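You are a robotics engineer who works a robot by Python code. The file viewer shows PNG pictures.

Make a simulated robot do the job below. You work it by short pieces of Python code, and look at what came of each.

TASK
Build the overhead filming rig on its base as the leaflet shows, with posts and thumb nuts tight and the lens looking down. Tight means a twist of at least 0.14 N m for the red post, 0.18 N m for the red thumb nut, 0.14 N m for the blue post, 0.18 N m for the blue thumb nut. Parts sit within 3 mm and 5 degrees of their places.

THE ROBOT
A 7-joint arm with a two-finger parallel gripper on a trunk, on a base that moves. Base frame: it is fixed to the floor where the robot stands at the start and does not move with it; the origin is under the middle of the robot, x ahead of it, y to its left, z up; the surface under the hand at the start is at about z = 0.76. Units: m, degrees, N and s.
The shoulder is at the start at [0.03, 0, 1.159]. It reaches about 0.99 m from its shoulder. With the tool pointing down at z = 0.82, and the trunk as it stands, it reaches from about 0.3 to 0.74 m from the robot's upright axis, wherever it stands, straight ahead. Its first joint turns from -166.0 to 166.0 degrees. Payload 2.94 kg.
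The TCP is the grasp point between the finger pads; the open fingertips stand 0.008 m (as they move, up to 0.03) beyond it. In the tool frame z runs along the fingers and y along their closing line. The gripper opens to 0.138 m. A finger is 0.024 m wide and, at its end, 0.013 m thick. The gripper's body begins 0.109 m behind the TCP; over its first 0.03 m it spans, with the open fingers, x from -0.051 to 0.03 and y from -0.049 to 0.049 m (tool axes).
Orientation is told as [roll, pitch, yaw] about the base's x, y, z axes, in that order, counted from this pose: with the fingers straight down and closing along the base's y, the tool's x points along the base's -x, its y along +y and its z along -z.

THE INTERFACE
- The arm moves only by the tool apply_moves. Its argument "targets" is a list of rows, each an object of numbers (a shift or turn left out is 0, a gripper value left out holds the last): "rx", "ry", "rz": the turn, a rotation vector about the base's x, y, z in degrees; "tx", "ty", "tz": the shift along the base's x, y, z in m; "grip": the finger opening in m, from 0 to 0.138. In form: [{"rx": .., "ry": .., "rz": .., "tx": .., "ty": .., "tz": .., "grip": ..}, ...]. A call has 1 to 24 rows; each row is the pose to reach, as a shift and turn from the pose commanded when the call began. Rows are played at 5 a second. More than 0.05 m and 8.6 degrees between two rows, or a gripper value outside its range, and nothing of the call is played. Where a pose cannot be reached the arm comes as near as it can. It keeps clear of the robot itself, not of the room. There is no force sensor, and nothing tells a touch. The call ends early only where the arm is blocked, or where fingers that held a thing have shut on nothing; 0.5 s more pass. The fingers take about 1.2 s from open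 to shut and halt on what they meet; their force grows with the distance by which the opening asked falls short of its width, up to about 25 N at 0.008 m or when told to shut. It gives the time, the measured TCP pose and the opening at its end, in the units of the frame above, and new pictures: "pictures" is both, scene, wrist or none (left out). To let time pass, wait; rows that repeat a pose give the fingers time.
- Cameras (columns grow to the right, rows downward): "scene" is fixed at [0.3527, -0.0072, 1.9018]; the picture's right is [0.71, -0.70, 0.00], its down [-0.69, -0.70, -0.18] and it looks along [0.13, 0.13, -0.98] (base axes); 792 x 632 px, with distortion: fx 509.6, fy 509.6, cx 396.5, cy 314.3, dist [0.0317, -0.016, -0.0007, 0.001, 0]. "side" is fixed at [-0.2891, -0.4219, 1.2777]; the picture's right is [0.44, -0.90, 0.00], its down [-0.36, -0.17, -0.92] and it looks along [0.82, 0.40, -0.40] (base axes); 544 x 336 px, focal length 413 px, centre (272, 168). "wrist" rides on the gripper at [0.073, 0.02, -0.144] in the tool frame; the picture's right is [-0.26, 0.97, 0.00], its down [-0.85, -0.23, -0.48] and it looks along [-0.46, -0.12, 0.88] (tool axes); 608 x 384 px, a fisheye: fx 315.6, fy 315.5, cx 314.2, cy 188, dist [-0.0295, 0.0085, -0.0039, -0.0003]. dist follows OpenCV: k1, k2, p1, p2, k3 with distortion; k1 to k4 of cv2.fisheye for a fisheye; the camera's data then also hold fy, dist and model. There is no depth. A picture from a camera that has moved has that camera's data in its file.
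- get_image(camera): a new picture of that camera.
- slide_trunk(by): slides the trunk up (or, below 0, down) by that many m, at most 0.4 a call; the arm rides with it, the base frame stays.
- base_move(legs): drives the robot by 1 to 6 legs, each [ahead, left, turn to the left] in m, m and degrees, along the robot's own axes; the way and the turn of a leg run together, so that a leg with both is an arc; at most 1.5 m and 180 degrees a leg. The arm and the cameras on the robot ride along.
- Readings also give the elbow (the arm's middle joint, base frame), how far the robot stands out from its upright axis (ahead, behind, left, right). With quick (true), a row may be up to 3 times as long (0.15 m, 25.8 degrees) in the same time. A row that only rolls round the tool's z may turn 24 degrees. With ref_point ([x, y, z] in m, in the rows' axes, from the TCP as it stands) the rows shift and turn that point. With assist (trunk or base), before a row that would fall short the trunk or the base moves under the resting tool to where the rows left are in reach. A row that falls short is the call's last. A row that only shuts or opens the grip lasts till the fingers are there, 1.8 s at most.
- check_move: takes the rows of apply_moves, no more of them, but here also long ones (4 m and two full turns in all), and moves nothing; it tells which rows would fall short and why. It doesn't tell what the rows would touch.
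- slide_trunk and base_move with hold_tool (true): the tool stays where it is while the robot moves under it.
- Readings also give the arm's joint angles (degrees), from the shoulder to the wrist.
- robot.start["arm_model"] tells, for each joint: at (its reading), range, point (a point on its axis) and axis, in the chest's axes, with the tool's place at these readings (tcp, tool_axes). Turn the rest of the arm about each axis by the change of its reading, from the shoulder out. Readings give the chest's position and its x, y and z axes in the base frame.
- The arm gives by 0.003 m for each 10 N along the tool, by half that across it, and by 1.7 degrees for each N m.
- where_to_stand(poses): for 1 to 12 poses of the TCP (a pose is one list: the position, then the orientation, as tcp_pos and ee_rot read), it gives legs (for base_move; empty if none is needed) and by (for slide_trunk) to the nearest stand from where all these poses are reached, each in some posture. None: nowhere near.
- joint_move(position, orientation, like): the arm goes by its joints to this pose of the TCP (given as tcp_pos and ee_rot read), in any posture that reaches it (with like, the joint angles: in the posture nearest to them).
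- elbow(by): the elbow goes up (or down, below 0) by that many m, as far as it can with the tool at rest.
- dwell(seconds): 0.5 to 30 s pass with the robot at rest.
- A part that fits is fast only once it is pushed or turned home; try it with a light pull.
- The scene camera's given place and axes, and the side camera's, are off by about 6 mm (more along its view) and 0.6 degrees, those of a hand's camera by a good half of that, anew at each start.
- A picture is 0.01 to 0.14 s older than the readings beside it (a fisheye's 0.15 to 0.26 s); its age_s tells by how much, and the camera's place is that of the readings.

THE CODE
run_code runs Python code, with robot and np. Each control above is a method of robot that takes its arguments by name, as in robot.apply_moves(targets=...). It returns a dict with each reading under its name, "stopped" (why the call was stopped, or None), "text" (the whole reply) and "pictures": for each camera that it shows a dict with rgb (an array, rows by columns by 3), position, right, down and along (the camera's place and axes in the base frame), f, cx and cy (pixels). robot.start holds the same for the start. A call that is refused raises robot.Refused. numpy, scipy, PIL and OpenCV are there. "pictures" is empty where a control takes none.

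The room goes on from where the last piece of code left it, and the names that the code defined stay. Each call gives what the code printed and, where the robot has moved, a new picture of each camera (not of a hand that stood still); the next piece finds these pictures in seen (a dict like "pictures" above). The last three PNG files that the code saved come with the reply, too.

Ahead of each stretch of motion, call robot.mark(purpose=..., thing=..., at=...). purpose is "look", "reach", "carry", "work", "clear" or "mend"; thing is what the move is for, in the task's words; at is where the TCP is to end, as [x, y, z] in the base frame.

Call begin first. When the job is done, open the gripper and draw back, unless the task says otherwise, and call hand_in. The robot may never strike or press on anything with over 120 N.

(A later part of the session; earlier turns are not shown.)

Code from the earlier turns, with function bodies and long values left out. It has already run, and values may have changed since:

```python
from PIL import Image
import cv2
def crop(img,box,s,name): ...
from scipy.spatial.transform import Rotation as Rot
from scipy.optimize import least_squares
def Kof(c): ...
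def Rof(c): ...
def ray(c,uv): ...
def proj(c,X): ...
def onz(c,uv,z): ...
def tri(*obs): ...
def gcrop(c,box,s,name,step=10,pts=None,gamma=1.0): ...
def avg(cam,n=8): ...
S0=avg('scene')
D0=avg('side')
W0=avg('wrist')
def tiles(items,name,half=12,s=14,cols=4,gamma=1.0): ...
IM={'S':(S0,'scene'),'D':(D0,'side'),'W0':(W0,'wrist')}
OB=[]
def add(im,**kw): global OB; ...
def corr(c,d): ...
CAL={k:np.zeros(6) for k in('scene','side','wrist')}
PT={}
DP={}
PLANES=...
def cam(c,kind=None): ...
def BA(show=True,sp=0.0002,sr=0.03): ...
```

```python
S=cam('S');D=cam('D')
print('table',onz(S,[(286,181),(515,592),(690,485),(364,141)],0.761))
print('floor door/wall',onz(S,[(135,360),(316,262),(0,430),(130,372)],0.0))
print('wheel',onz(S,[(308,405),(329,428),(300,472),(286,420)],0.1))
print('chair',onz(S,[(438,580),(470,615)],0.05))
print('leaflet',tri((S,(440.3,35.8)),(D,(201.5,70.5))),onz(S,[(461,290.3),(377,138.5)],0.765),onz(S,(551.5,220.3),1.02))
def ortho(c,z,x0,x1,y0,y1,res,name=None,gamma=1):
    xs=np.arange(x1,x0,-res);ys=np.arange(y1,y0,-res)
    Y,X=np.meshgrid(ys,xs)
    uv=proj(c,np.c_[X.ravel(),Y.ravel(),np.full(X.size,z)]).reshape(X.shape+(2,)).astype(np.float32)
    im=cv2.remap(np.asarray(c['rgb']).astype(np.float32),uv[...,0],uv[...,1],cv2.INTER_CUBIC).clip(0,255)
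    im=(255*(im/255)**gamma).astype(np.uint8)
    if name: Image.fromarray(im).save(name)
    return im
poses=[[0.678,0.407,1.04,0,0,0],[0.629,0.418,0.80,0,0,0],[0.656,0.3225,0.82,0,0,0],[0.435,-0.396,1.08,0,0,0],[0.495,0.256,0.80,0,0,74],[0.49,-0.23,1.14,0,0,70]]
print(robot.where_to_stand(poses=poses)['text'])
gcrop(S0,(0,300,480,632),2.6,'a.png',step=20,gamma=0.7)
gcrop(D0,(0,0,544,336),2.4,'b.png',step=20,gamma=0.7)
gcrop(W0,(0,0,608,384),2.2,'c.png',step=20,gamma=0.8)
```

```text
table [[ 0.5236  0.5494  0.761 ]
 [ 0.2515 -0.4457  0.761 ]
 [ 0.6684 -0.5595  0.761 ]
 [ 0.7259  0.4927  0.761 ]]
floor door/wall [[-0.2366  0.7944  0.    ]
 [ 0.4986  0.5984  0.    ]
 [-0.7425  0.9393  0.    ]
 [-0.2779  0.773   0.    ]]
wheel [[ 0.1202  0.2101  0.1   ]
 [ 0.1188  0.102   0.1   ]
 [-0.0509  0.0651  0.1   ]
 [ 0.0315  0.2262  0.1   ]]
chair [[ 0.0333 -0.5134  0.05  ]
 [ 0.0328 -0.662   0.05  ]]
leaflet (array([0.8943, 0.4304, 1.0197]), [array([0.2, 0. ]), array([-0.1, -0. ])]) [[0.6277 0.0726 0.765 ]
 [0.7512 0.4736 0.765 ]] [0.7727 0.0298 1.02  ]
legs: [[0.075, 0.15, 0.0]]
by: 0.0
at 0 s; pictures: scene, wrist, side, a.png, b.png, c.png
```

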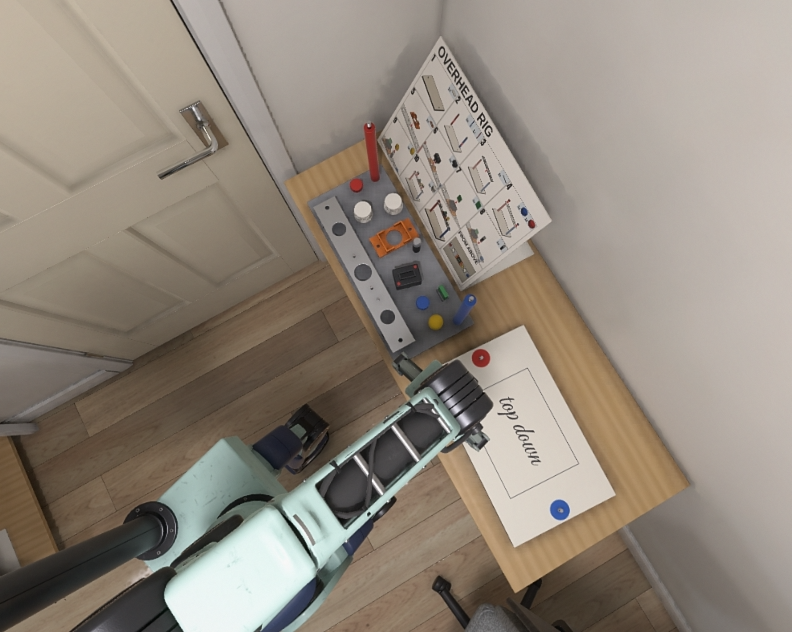

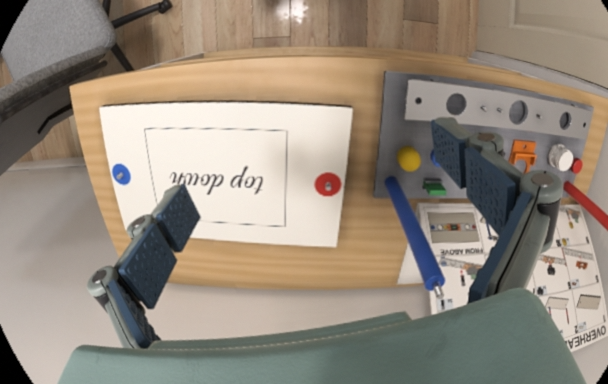

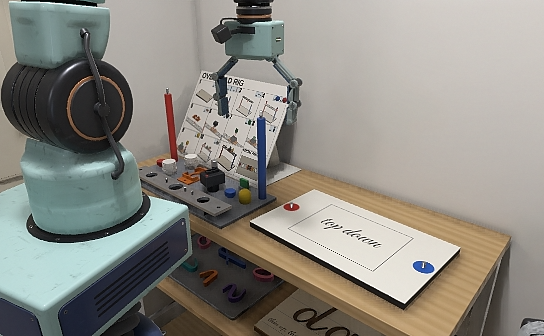

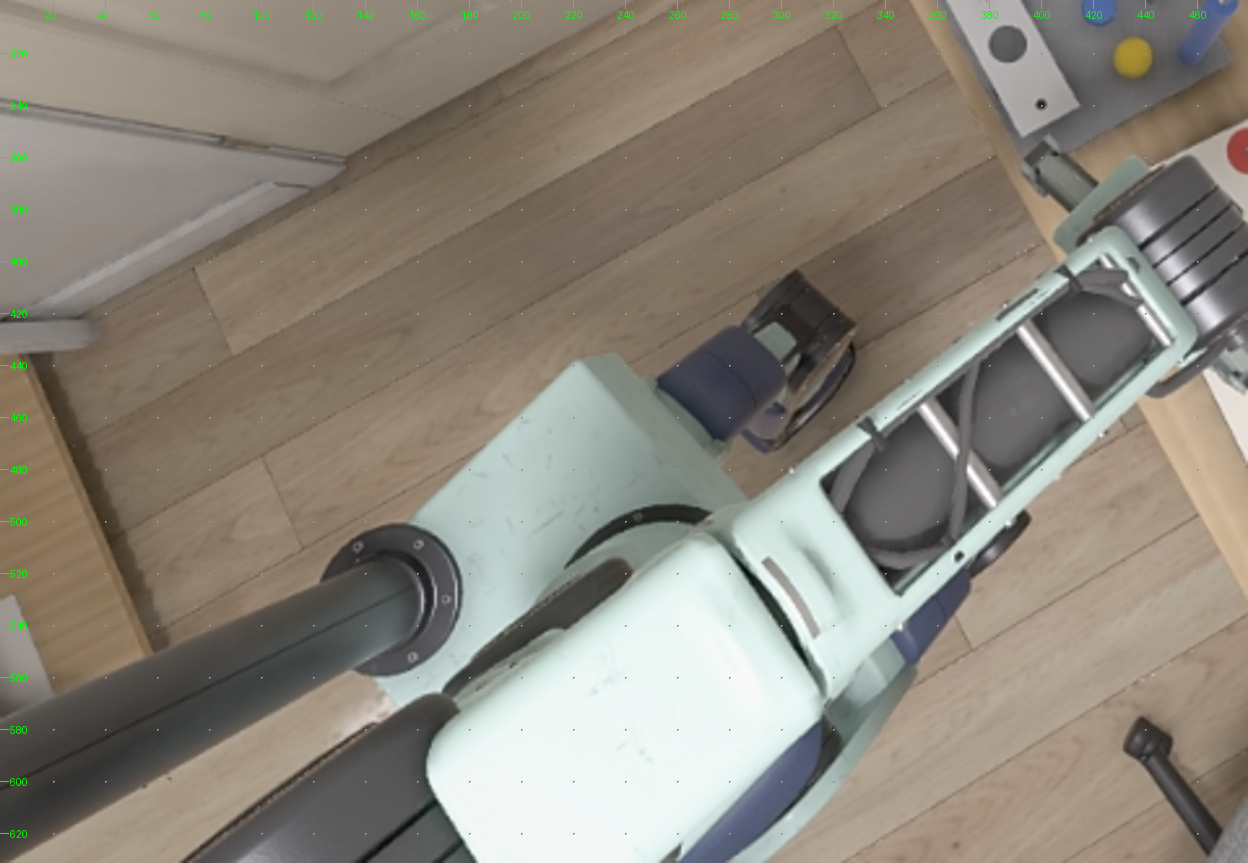

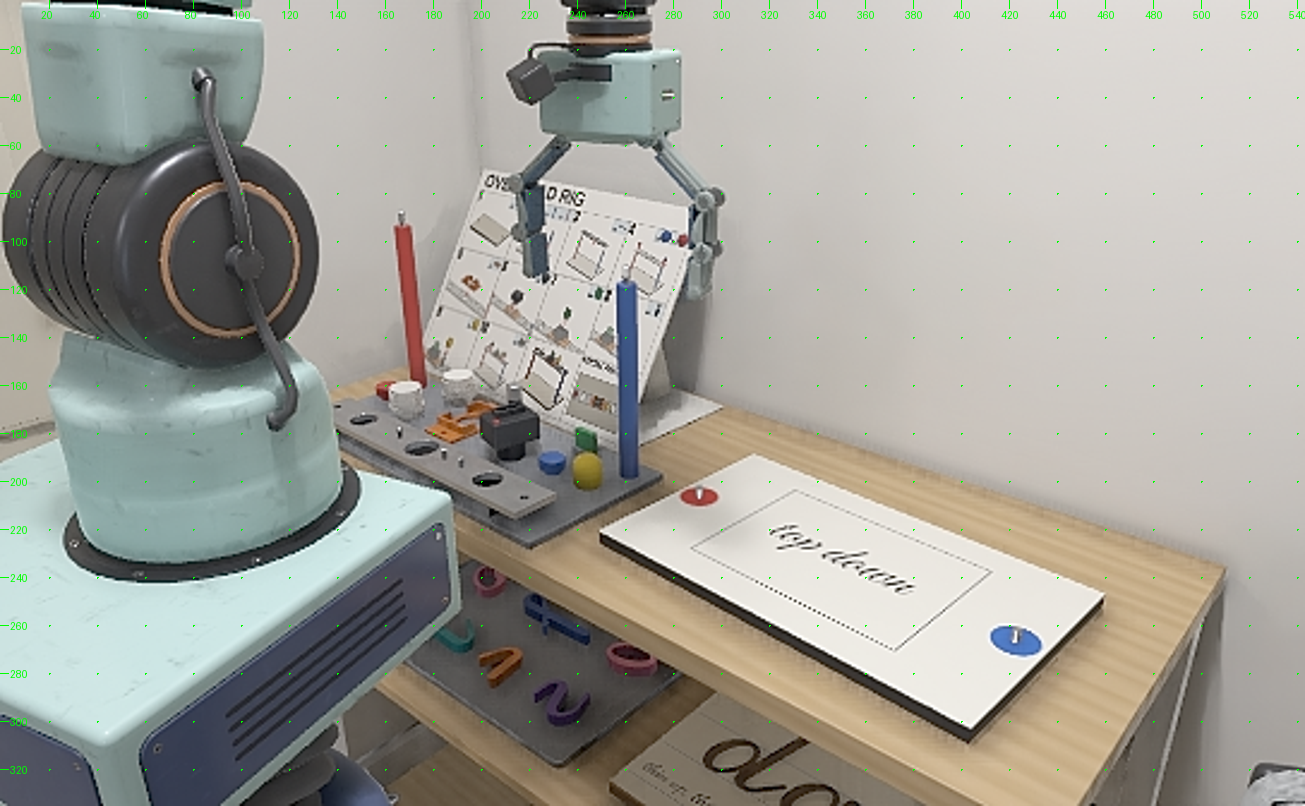

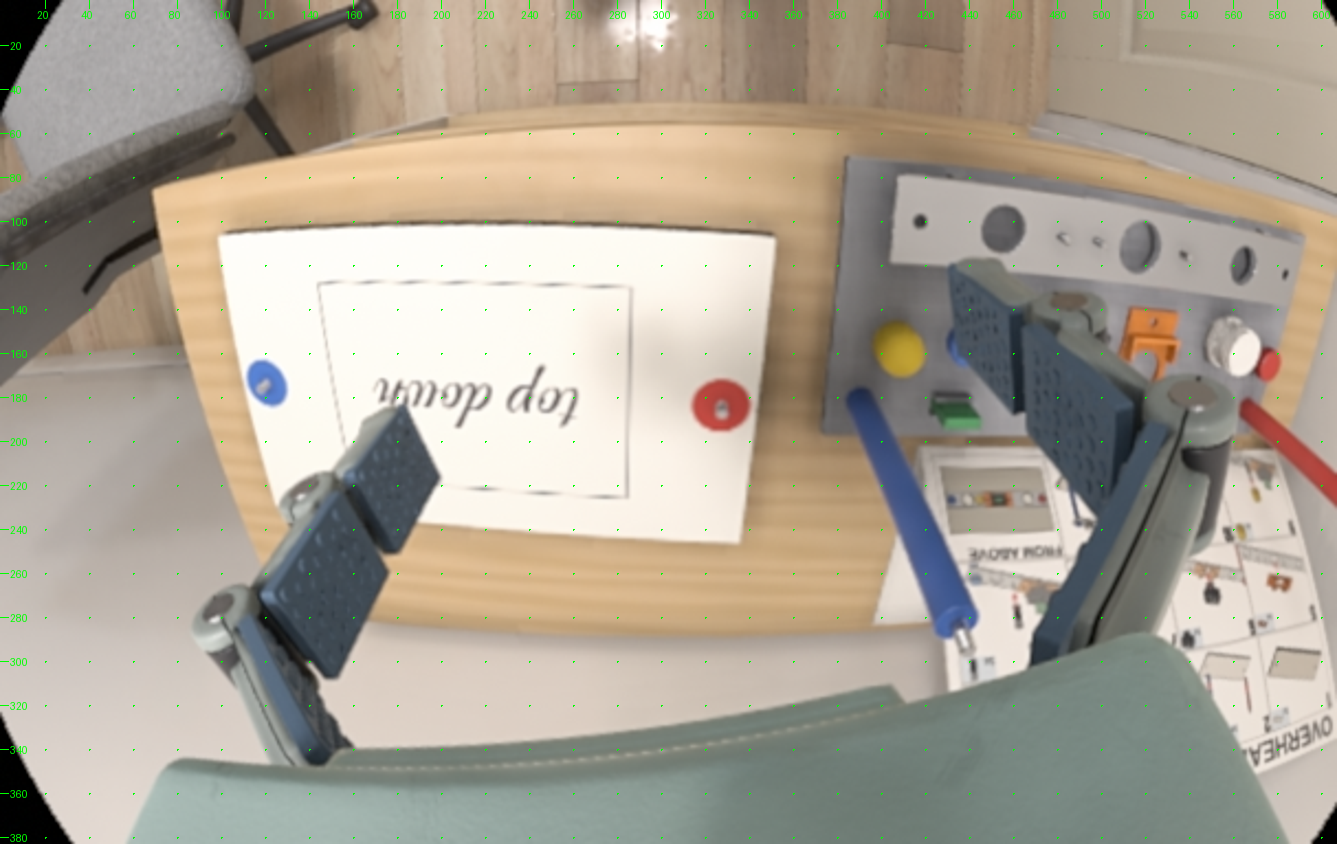

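```python
R0=np.diag([-1.,1,-1])
_p0=np.array([0.3994,-0.0473,1.054])
MR=R0.T@Rof(W0).T; Mp=R0.T@(W0['position']-_p0)
def tool(w):
    Rt=Rof(w).T@MR.T; return np.array(w['position'])-Rt@Mp,Rt
def rpy(Rt): return Rot.from_matrix(Rt@R0.T).as_euler('xyz',degrees=True)
def Ryaw(y,r=0,p=0): return Rot.from_euler('xyz',[r,p,y],degrees=True).as_matrix()@R0
def snap(name=None,n=4):
    w=avg('wrist',n)
    if name: IM[name]=(w,'wrist')
    p,Rt=tool(w); print('tool',p,rpy(Rt).round(2)); return w
robot.mark(purpose='reach',thing='blue post',at=[0.572,0.0325,0.99])
r=robot.base_move(legs=[[0.06,0.14,0]]);print(r['text'])
W1=snap('W1')
gcrop(W1,(200,40,608,330),3.5,'a.png',step=20)
```

```text
time: 2.0
tcp_pos: [0.4607, 0.0937, 1.0546]
ee_rot: [0.1, 0.2, 0.0]
opening: 0.1378
joint angles: [6.8, 6.5, -0.5, 121.2, 0.0, 52.3, -7.3]
elbow: [0.1646, 0.1301, 1.5153]
trunk travel left (down, up): [-0.379, 0.075]
robot x, y, heading: [0.0602, 0.1422, 0.0]
stands out: [0.45, 0.283, 0.283, 0.283]
chest position: [0.0593, 0.1397, 1.1575]
chest axes: [[1.0, 0.0, 0.0], [0.0, 1.0, 0.0002], [0.0, -0.0002, 1.0]]
tool [0.4598 0.0931 1.055 ] [-0.06 -0.06 -0.08]
at 2 s; pictures: scene, wrist, side, a.png
```

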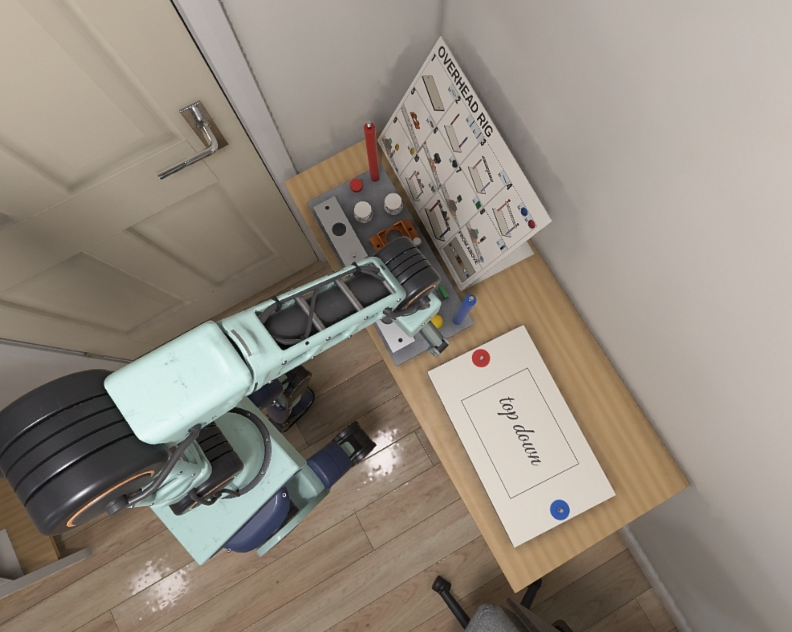

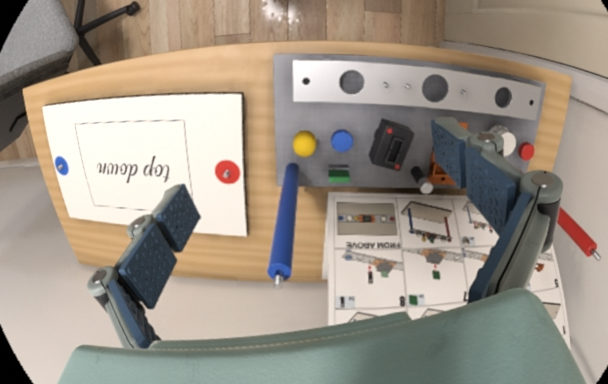

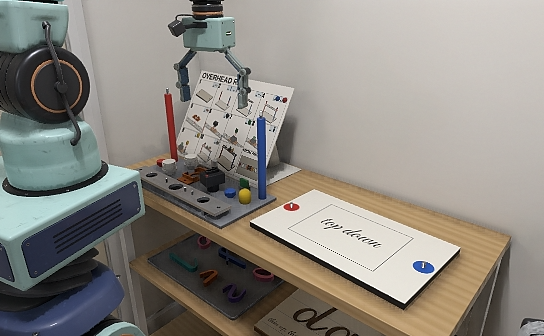

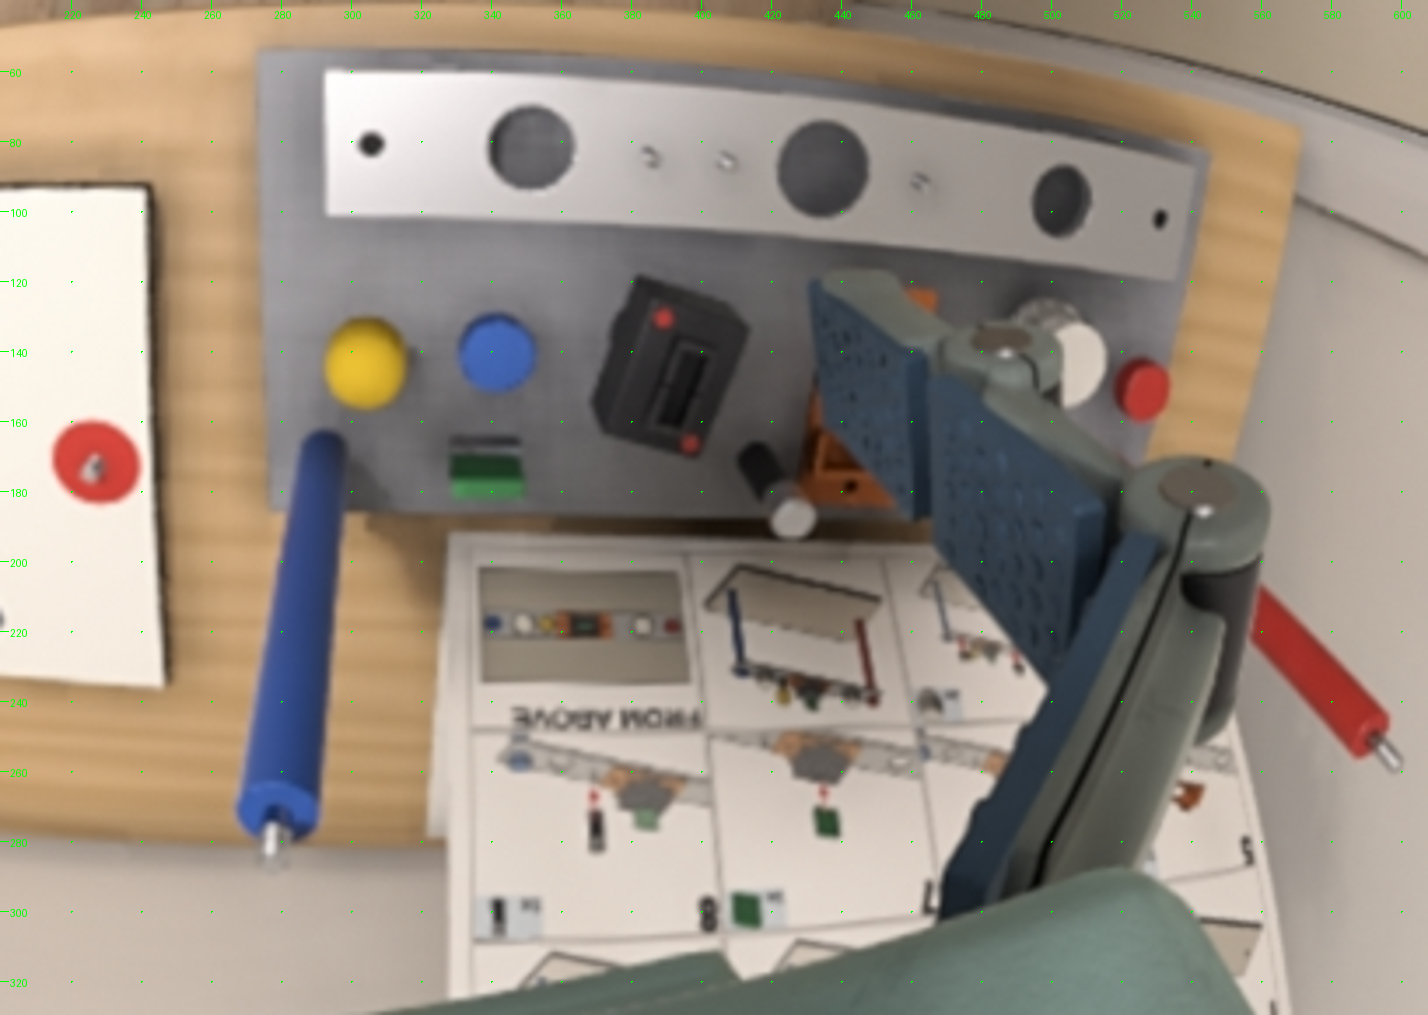

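```python
from scipy.ndimage import map_coordinates, gaussian_filter1d
def samp(c,uv):
    a=np.asarray(c['rgb'],np.float32); uv=np.asarray(uv,np.float32)
    return cv2.remap(a,uv[...,0],uv[...,1],cv2.INTER_CUBIC)
def edges(c,X,N,k=3,wv=None):
    u=proj(c,X); T=np.cross(N,[0,0,1.]) if N.ndim==2 else None
    t=proj(c,X+T*1e-4)-u; t/=np.linalg.norm(t,axis=1)[:,None]
    n=np.c_[-t[:,1],t[:,0]]; n*=np.sign(np.sum(n*(proj(c,X+N*1e-4)-u),1))[:,None]
    return edge2(c,u,n,k,wv)
def edge2(c,u,n,k=3,wv=None):
    s=np.arange(-k-1,k+1.01,0.1)
    pr=samp(c,u[:,None]+n[:,None]*s[None,:,None])
    g=gaussian_filter1d(pr,5,axis=1,order=1)*10
    g=np.linalg.norm(g,axis=2) if wv is None else g@np.array(wv,float)
    g=g[:,10:-10];s=s[10:-10];i=g.argmax(1);m=g.max(1)
    h,w=c['rgb'].shape[:2]
    ok=(i>0)&(i<len(s)-1)&(m>4)&(u[:,0]>2)&(u[:,0]<w-3)&(u[:,1]>2)&(u[:,1]<h-3)
    return (u+n*s[i][:,None])[ok]
def circ(c,X,r,k=3,ang=(0,360),wv=None,fixr=False,it=3):
    X=np.array(X,float)
    for j in range(it):
        a=np.radians(np.linspace(ang[0],ang[1],60,endpoint=False));N=np.c_[np.cos(a),np.sin(a),0*a]
        e=edges(c,X+r*N,N,k if j==0 else min(k,1.5),wv)
        if len(e)<10: return None
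        Q=onz(c,e,X[2]);px=np.linalg.norm(X-c['position'])/c['f']
        f=lambda x:(np.linalg.norm(Q[:,:2]-x[:2],axis=1)-(r if fixr else x[2]))/px
        s=least_squares(f,np.r_[X[:2],r],loss='cauchy',f_scale=0.25,x_scale=1e-3)
        X[:2]=s.x[:2]; r=r if fixr else s.x[2]
    return dict(X=X,r=r,uv=proj(c,X),q=np.sum(np.abs(s.fun)<0.4)/60,e=e)
def corner(c,X,d1,d2,L=0.04,k=3):
    X=np.array(X,float);E=[]
    for j in range(2):
        A=[];b=[];q=[];E=[]
        for d in(d1,d2):
            d=np.array(d,float);d[2]=0;d/=np.linalg.norm(d);n=np.array([-d[1],d[0],0]);t=np.linspace(0.005,L,30)
            e=edges(c,X+t[:,None]*d,np.tile(n,(30,1)),k if j==0 else 1.5,None)
            if len(e)<10:return None
            Q=onz(c,e,X[2])-X;px=np.linalg.norm(X-c['position'])/c['f']
            s=least_squares(lambda x:np.r_[(Q@n-x[0]-x[1]*(Q@d))/px,x[1]*30],[np.median(Q@n),0],loss='cauchy',f_scale=0.3,x_scale=1e-3)
            A.append((n-s.x[1]*d)[:2]);b.append(s.x[0]);q.append(np.sum(np.abs(s.fun)<0.4)/31);E.append(e)
        X[:2]+=np.linalg.solve(A,b)
    return dict(X=X,uv=proj(c,X),q=min(q),e=np.vstack(E),r=0)
CIR={'rd':.02,'bd':.02,'hB':.0045,'hR':.0045,'lB':.016,'lR':.016,'hC':.019,'crN':.0035,'crF':.0035,'k1':.004,'k2':.004}
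COR={'cFL':('cFR','cNL'),'cFR':('cFL','cNR'),'cNR':('cFR','cNL'),'cNL':('cFL','cNR'),'xNB':('xFB','xNR'),'xFB':('xNB','xFR'),'xFR':('xFB','xNR'),'xNR':('xFR','xNB')}
WV={'hB':(.58,.58,.58),'hR':(.58,.58,.58),'lB':(.58,.58,.58),'lR':(.58,.58,.58),'hC':(.58,.58,.58),'crN':(1,0,0),'crF':(1,0,0),'k1':(-1,0,0),'k2':(-1,0,0)}
def auto(im,names,k=3,qmin=0.75,png=None,sig=0.2):
    c=cam(im);T=[]
    for n in names:
        Y=(PT[n]-c['position'])@Rof(c).T
        if Y[2]<=0.02: continue
        u=proj(c,PT[n]);h,w=c['rgb'].shape[:2]
        if not(5<u[0]<w-5 and 5<u[1]<h-5): continue
        f=circ(c,PT[n],CIR[n],k,wv=WV.get(n)) if n in CIR else corner(c,PT[n],PT[COR[n][0]]-PT[n],PT[COR[n][1]]-PT[n],k=k)
        if f is None: continue
        ok=f['q']>=qmin and (n not in CIR or abs(f['r']-CIR[n])<0.0012)
        if ok:
            print(im,n,(f['uv']-u).round(1),'r%.4f q%.2f'%(f['r'],f['q']),end=' | ')
            add(im,**{n:(*f['uv'],sig if n in CIR else sig*1.5)});T.append((c,f['uv'],np.vstack([f['e'],f['uv']])))
    print()
    if png and T: tiles(T,png,half=20,s=6,cols=6)
add('S',k1=(398.2,283.0),k2=(414.6,266.2));add('W1',k1=(389.1,130.4),k2=(396.7,166.1),btop=(278.8,271.4,0.5),rtop=(591.3,249.8,0.8),bn=(341.4,141.7),rn=(527.0,151.4,0.6));add('D',k1=(206.2,175.3,0.6))
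PLANES.append(['k1','k2'])
BA(False)
S1=avg('scene');IM['S1']=(S1,'scene')
ALL=list(CIR)+list(COR)
auto('W1',ALL,png='a.png');auto('W0',ALL,png='b.png');auto('S',ALL,png='c.png');auto('S1',['cNL']);auto('D',['rd','bd','cFL','cFR','cNR','cNL'],k=1.5)
BA(sp=0.0005,sr=0.08)
```

```text
cost 14.422933956747684 226
scene [-0.2617  6.7974  2.7997] [-0.437  -0.2956  0.0849] sd [3.  3.7 3.7] [0.2  0.18 0.16]
side [-2.4209 -1.2953 -4.6259] [-0.2225  0.0952  0.2212] sd [2.9 3.  4. ] [0.16 0.17 0.15]
wrist [0.8996 1.3413 2.0468] [-0.0047  0.0695  0.2523] sd [2.  2.1 3.1] [0.17 0.13 0.15]
W1 rd [-0.5  0.1] r0.0198 q1.00 | W1 bd [-0.5 -0.3] r0.0194 q0.93 | W1 hB [-0.  0.] r0.0044 q1.00 | W1 hR [0.6 0.4] r0.0039 q1.00 | W1 lB [0.4 0.2] r0.0162 q1.00 | W1 lR [0.6 0.6] r0.0160 q0.98 | W1 hC [0.7 0.3] r0.0196 q1.00 | W1 crF [0.2 0.8] r0.0030 q1.00 | W1 k1 [0.2 0.3] r0.0031 q1.00 | W1 k2 [0.1 0.2] r0.0030 q0.97 | W1 cFL [-0.3 -0.5] r0.0000 q0.97 | W1 cFR [-0.4 -0.1] r0.0000 q1.00 | W1 cNR [-0.2 -0.3] r0.0000 q1.00 | W1 cNL [ 0.  -0.3] r0.0000 q1.00 | W1 xNB [0.2 0.5] r0.0000 q0.94 | W1 xFB [ 0.4 -0.5] r0.0000 q1.00 | W1 xFR [1.  0.2] r0.0000 q1.00 | W1 xNR [0.9 1.2] r0.0000 q0.97 | 
W0 rd [-0.1  0.2] r0.0198 q0.98 | W0 bd [-0.1  0. ] r0.0197 q1.00 | W0 hB [0.2 0.3] r0.0043 q1.00 | W0 hR [0.1 0.3] r0.0040 q1.00 | W0 lB [0.2 0.5] r0.0161 q1.00 | W0 lR [0.1 0.5] r0.0157 q0.88 | W0 hC [0.3 0.4] r0.0195 q0.98 | W0 crN [0.7 0.4] r0.0031 q0.85 | W0 cFL [ 0.  -0.3] r0.0000 q1.00 | W0 cNR [ 0.1 -0. ] r0.0000 q1.00 | W0 cNL [0.2 0. ] r0.0000 q1.00 | W0 xNB [0.5 0. ] r0.0000 q1.00 | W0 xFB [0.2 0.1] r0.0000 q1.00 | W0 xFR [ 1.1 -0.1] r0.0000 q0.97 | W0 xNR [0.8 1.2] r0.0000 q0.97 | 
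S rd [0.1 0.2] r0.0200 q1.00 | S bd [0.1 0.3] r0.0201 q1.00 | S hB [0.1 0.2] r0.0043 q1.00 | S hR [0.1 0.3] r0.0045 q1.00 | S lB [ 0.1 -0. ] r0.0162 q1.00 | S lR [0.2 0.3] r0.0161 q1.00 | S hC [0.  0.1] r0.0197 q0.98 | S crN [0.2 0.3] r0.0034 q1.00 | S crF [0.2 0.4] r0.0033 q0.85 | S k1 [-0.   0.3] r0.0034 q1.00 | S k2 [0.1 0.2] r0.0031 q1.00 | S cFL [-0.2  0.2] r0.0000 q1.00 | S cFR [0.1 0. ] r0.0000 q1.00 | S cNR [ 0.1 -0.1] r0.0000 q1.00 | S xNB [ 0.1 -0.1] r0.0000 q1.00 | S xFB [-0.2  0.1] r0.0000 q1.00 | S xFR [-0.3  0.3] r0.0000 q1.00 | S xNR [ 0.2 -0. ] r0.0000 q1.00 | 
S1 cNL [0.2 0.2] r0.0000 q1.00 | 
D rd [0.1 0.1] r0.0197 q0.92 | D bd [ 0.1 -0.4] r0.0201 q0.98 | D cFL [-0.1  0.3] r0.0000 q0.94 | D cFR [ 0.2 -0.2] r0.0000 q0.87 | D cNR [ 0.1 -0. ] r0.0000 q0.97 | D cNL [-0.4  0.2] r0.0000 q1.00 | 
cost 23.93387460423022 264
scene [0.3806 7.6287 1.0282] [-0.3368 -0.3941 -0.0143] sd [2.9 3.5 3.9] [0.18 0.17 0.16]
side [-0.6712 -0.7288 -3.4662] [-0.117  -0.0712  0.1923] sd [2.8 2.9 4. ] [0.13 0.16 0.12]
wrist [1.5526 0.9238 1.267 ] [-0.046   0.1392  0.0834] sd [2.1 2.  3. ] [0.15 0.11 0.14]
L1 [0.5939 0.357  0.8112] [3.4 3.1 3.8]
L2 [0.6565 0.3224 0.8112] [3.5 3.1 3.8]
bd [ 0.4342 -0.394   0.7802] [2.9 2.9 3.6]
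bn [0.5427 0.1127 0.7885] [3.  2.5 3.8]
btop [0.5713 0.0322 0.9909] [2.8 2.3 3.1]
cFL [ 0.6664 -0.0783  0.78  ] [3.3 2.5 3.6]
cFR [ 0.5389 -0.4555  0.7801] [3.2 3.3 3.6]
cNL [ 0.4407 -0.0015  0.78  ] [2.7 2.3 3.6]
cNR [ 0.3132 -0.3787  0.78  ] [2.8 2.8 3.6]
crF [0.6457 0.2566 0.7778] [3.4 2.8 3.7]
crN [0.5651 0.2793 0.7778] [3.1 2.8 3.7]
hB [0.4476 0.0879 0.792 ] [2.8 2.3 3.5]
hC [0.4954 0.2555 0.792 ] [2.9 2.6 3.5]
hR [0.5433 0.4231 0.792 ] [3.2 3.2 3.5]
k1 [0.5286 0.1748 0.8264] [2.9 2.5 3.7]
k2 [0.5803 0.1764 0.8264] [3.1 2.5 3.7]
lB [0.4637 0.1444 0.792 ] [2.8 2.4 3.5]
lR [0.5271 0.3665 0.792 ] [3.1 3.  3.5]
rd [ 0.5461 -0.0635  0.7801] [2.9 2.4 3.6]
rn [0.6298 0.418  0.7885] [3.5 3.4 3.8]
rtop [0.6783 0.4063 0.9909] [3.4 3.2 3.1]
tFR [0.5934 0.0013 0.7698] [3.2 2.5 4. ]
tNR [0.4026 0.0548 0.7699] [2.9 2.5 4. ]
xFB [0.4697 0.0643 0.792 ] [2.8 2.3 3.5]
xFR [0.5748 0.4322 0.792 ] [3.3 3.3 3.5]
xNB [0.416 0.079 0.792] [2.7 2.3 3.5]
xNR [0.5218 0.4471 0.792 ] [3.2 3.3 3.5]
at 2 s; pictures: a.png, b.png, c.png
```

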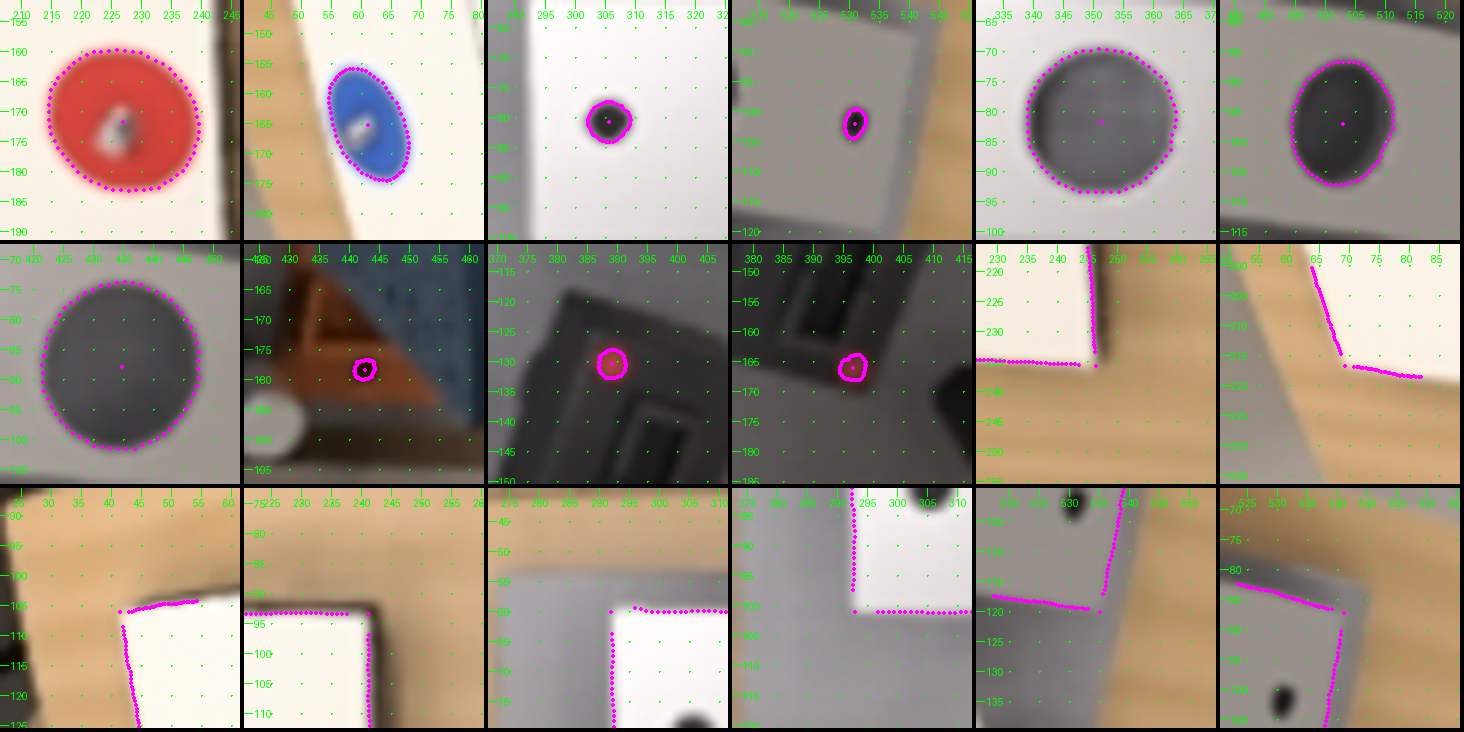

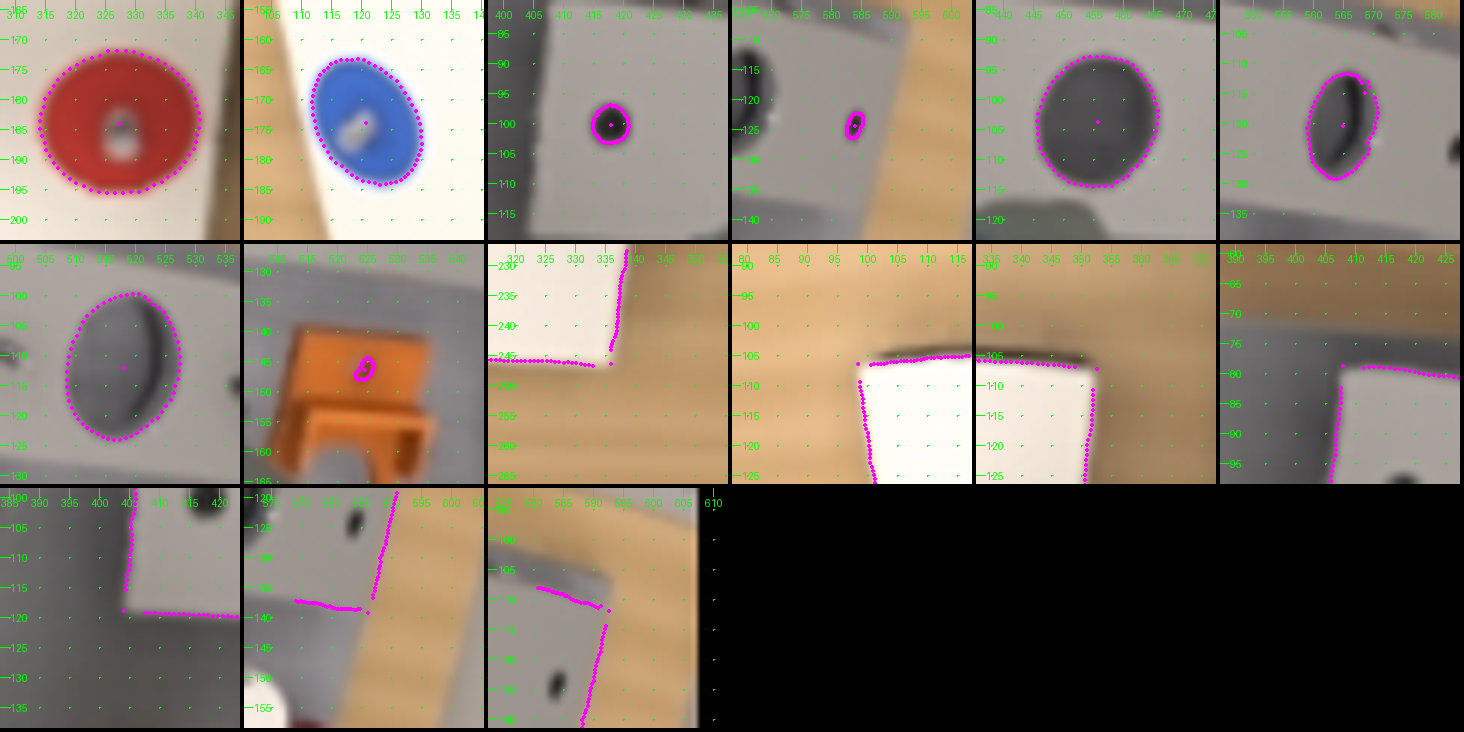

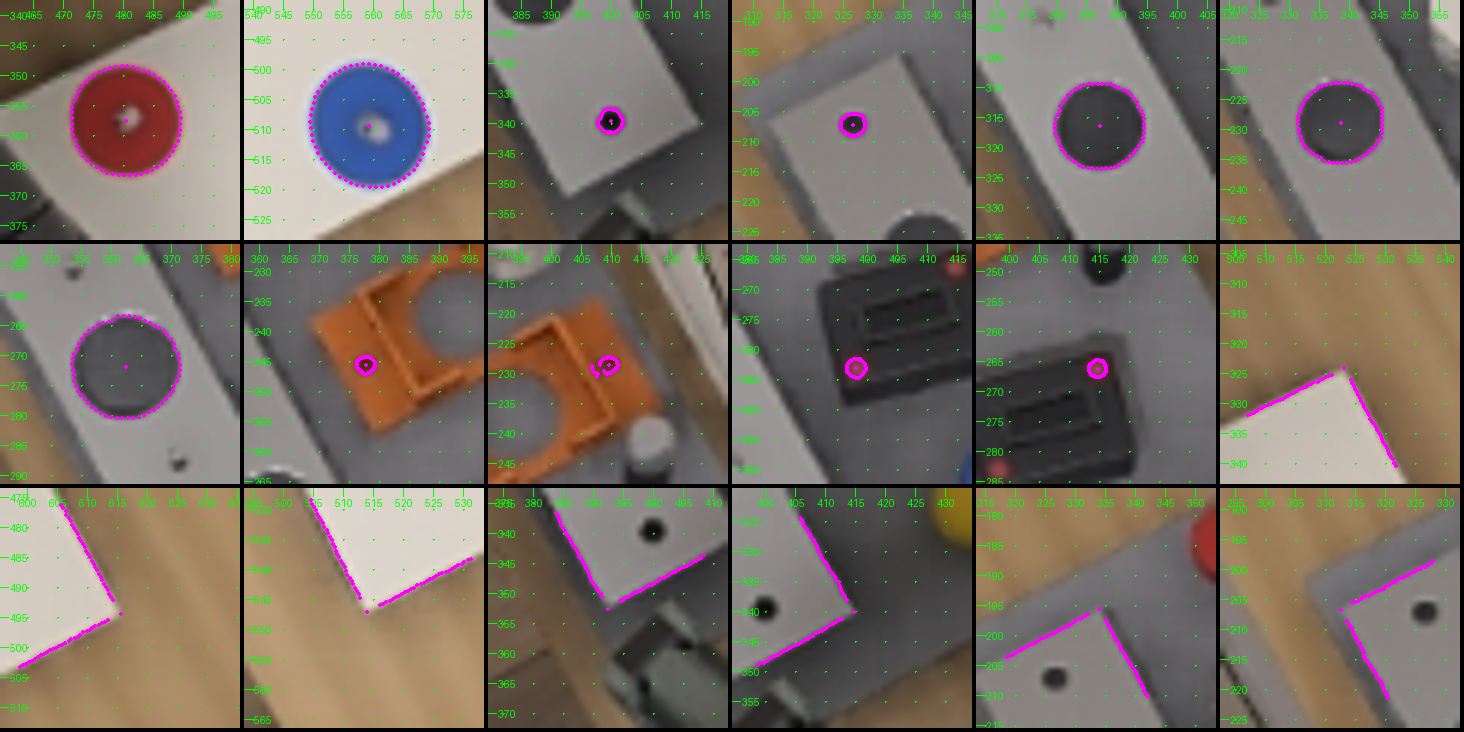

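```python
def tcam(w):
    c=dict(w);c['position']=Mp.copy();c['right'],c['down'],c['along']=MR.T
    return corr(c,CAL['wrist'])
T=tcam(W1)
pp=np.array([[sx*0.012,sy*0.0689,z] for sx in(-1,1) for sy in(-1,1) for z in(0.008,-0.02,-0.03,-0.06)])
gcrop(W0,(80,170,220,320),8,'a.png',pts=proj(T,pp),gamma=0.7)
gcrop(W0,(420,105,570,255),8,'b.png',pts=proj(T,pp),gamma=0.7)
D1=avg('side');p,Rt=tool(W1)
gcrop(D1,(160,0,270,120),10,'c.png',pts=proj(cam(D1),p+pp@Rt.T),gamma=0.8)
```

```text
at 2 s; pictures: a.png, b.png, c.png
```

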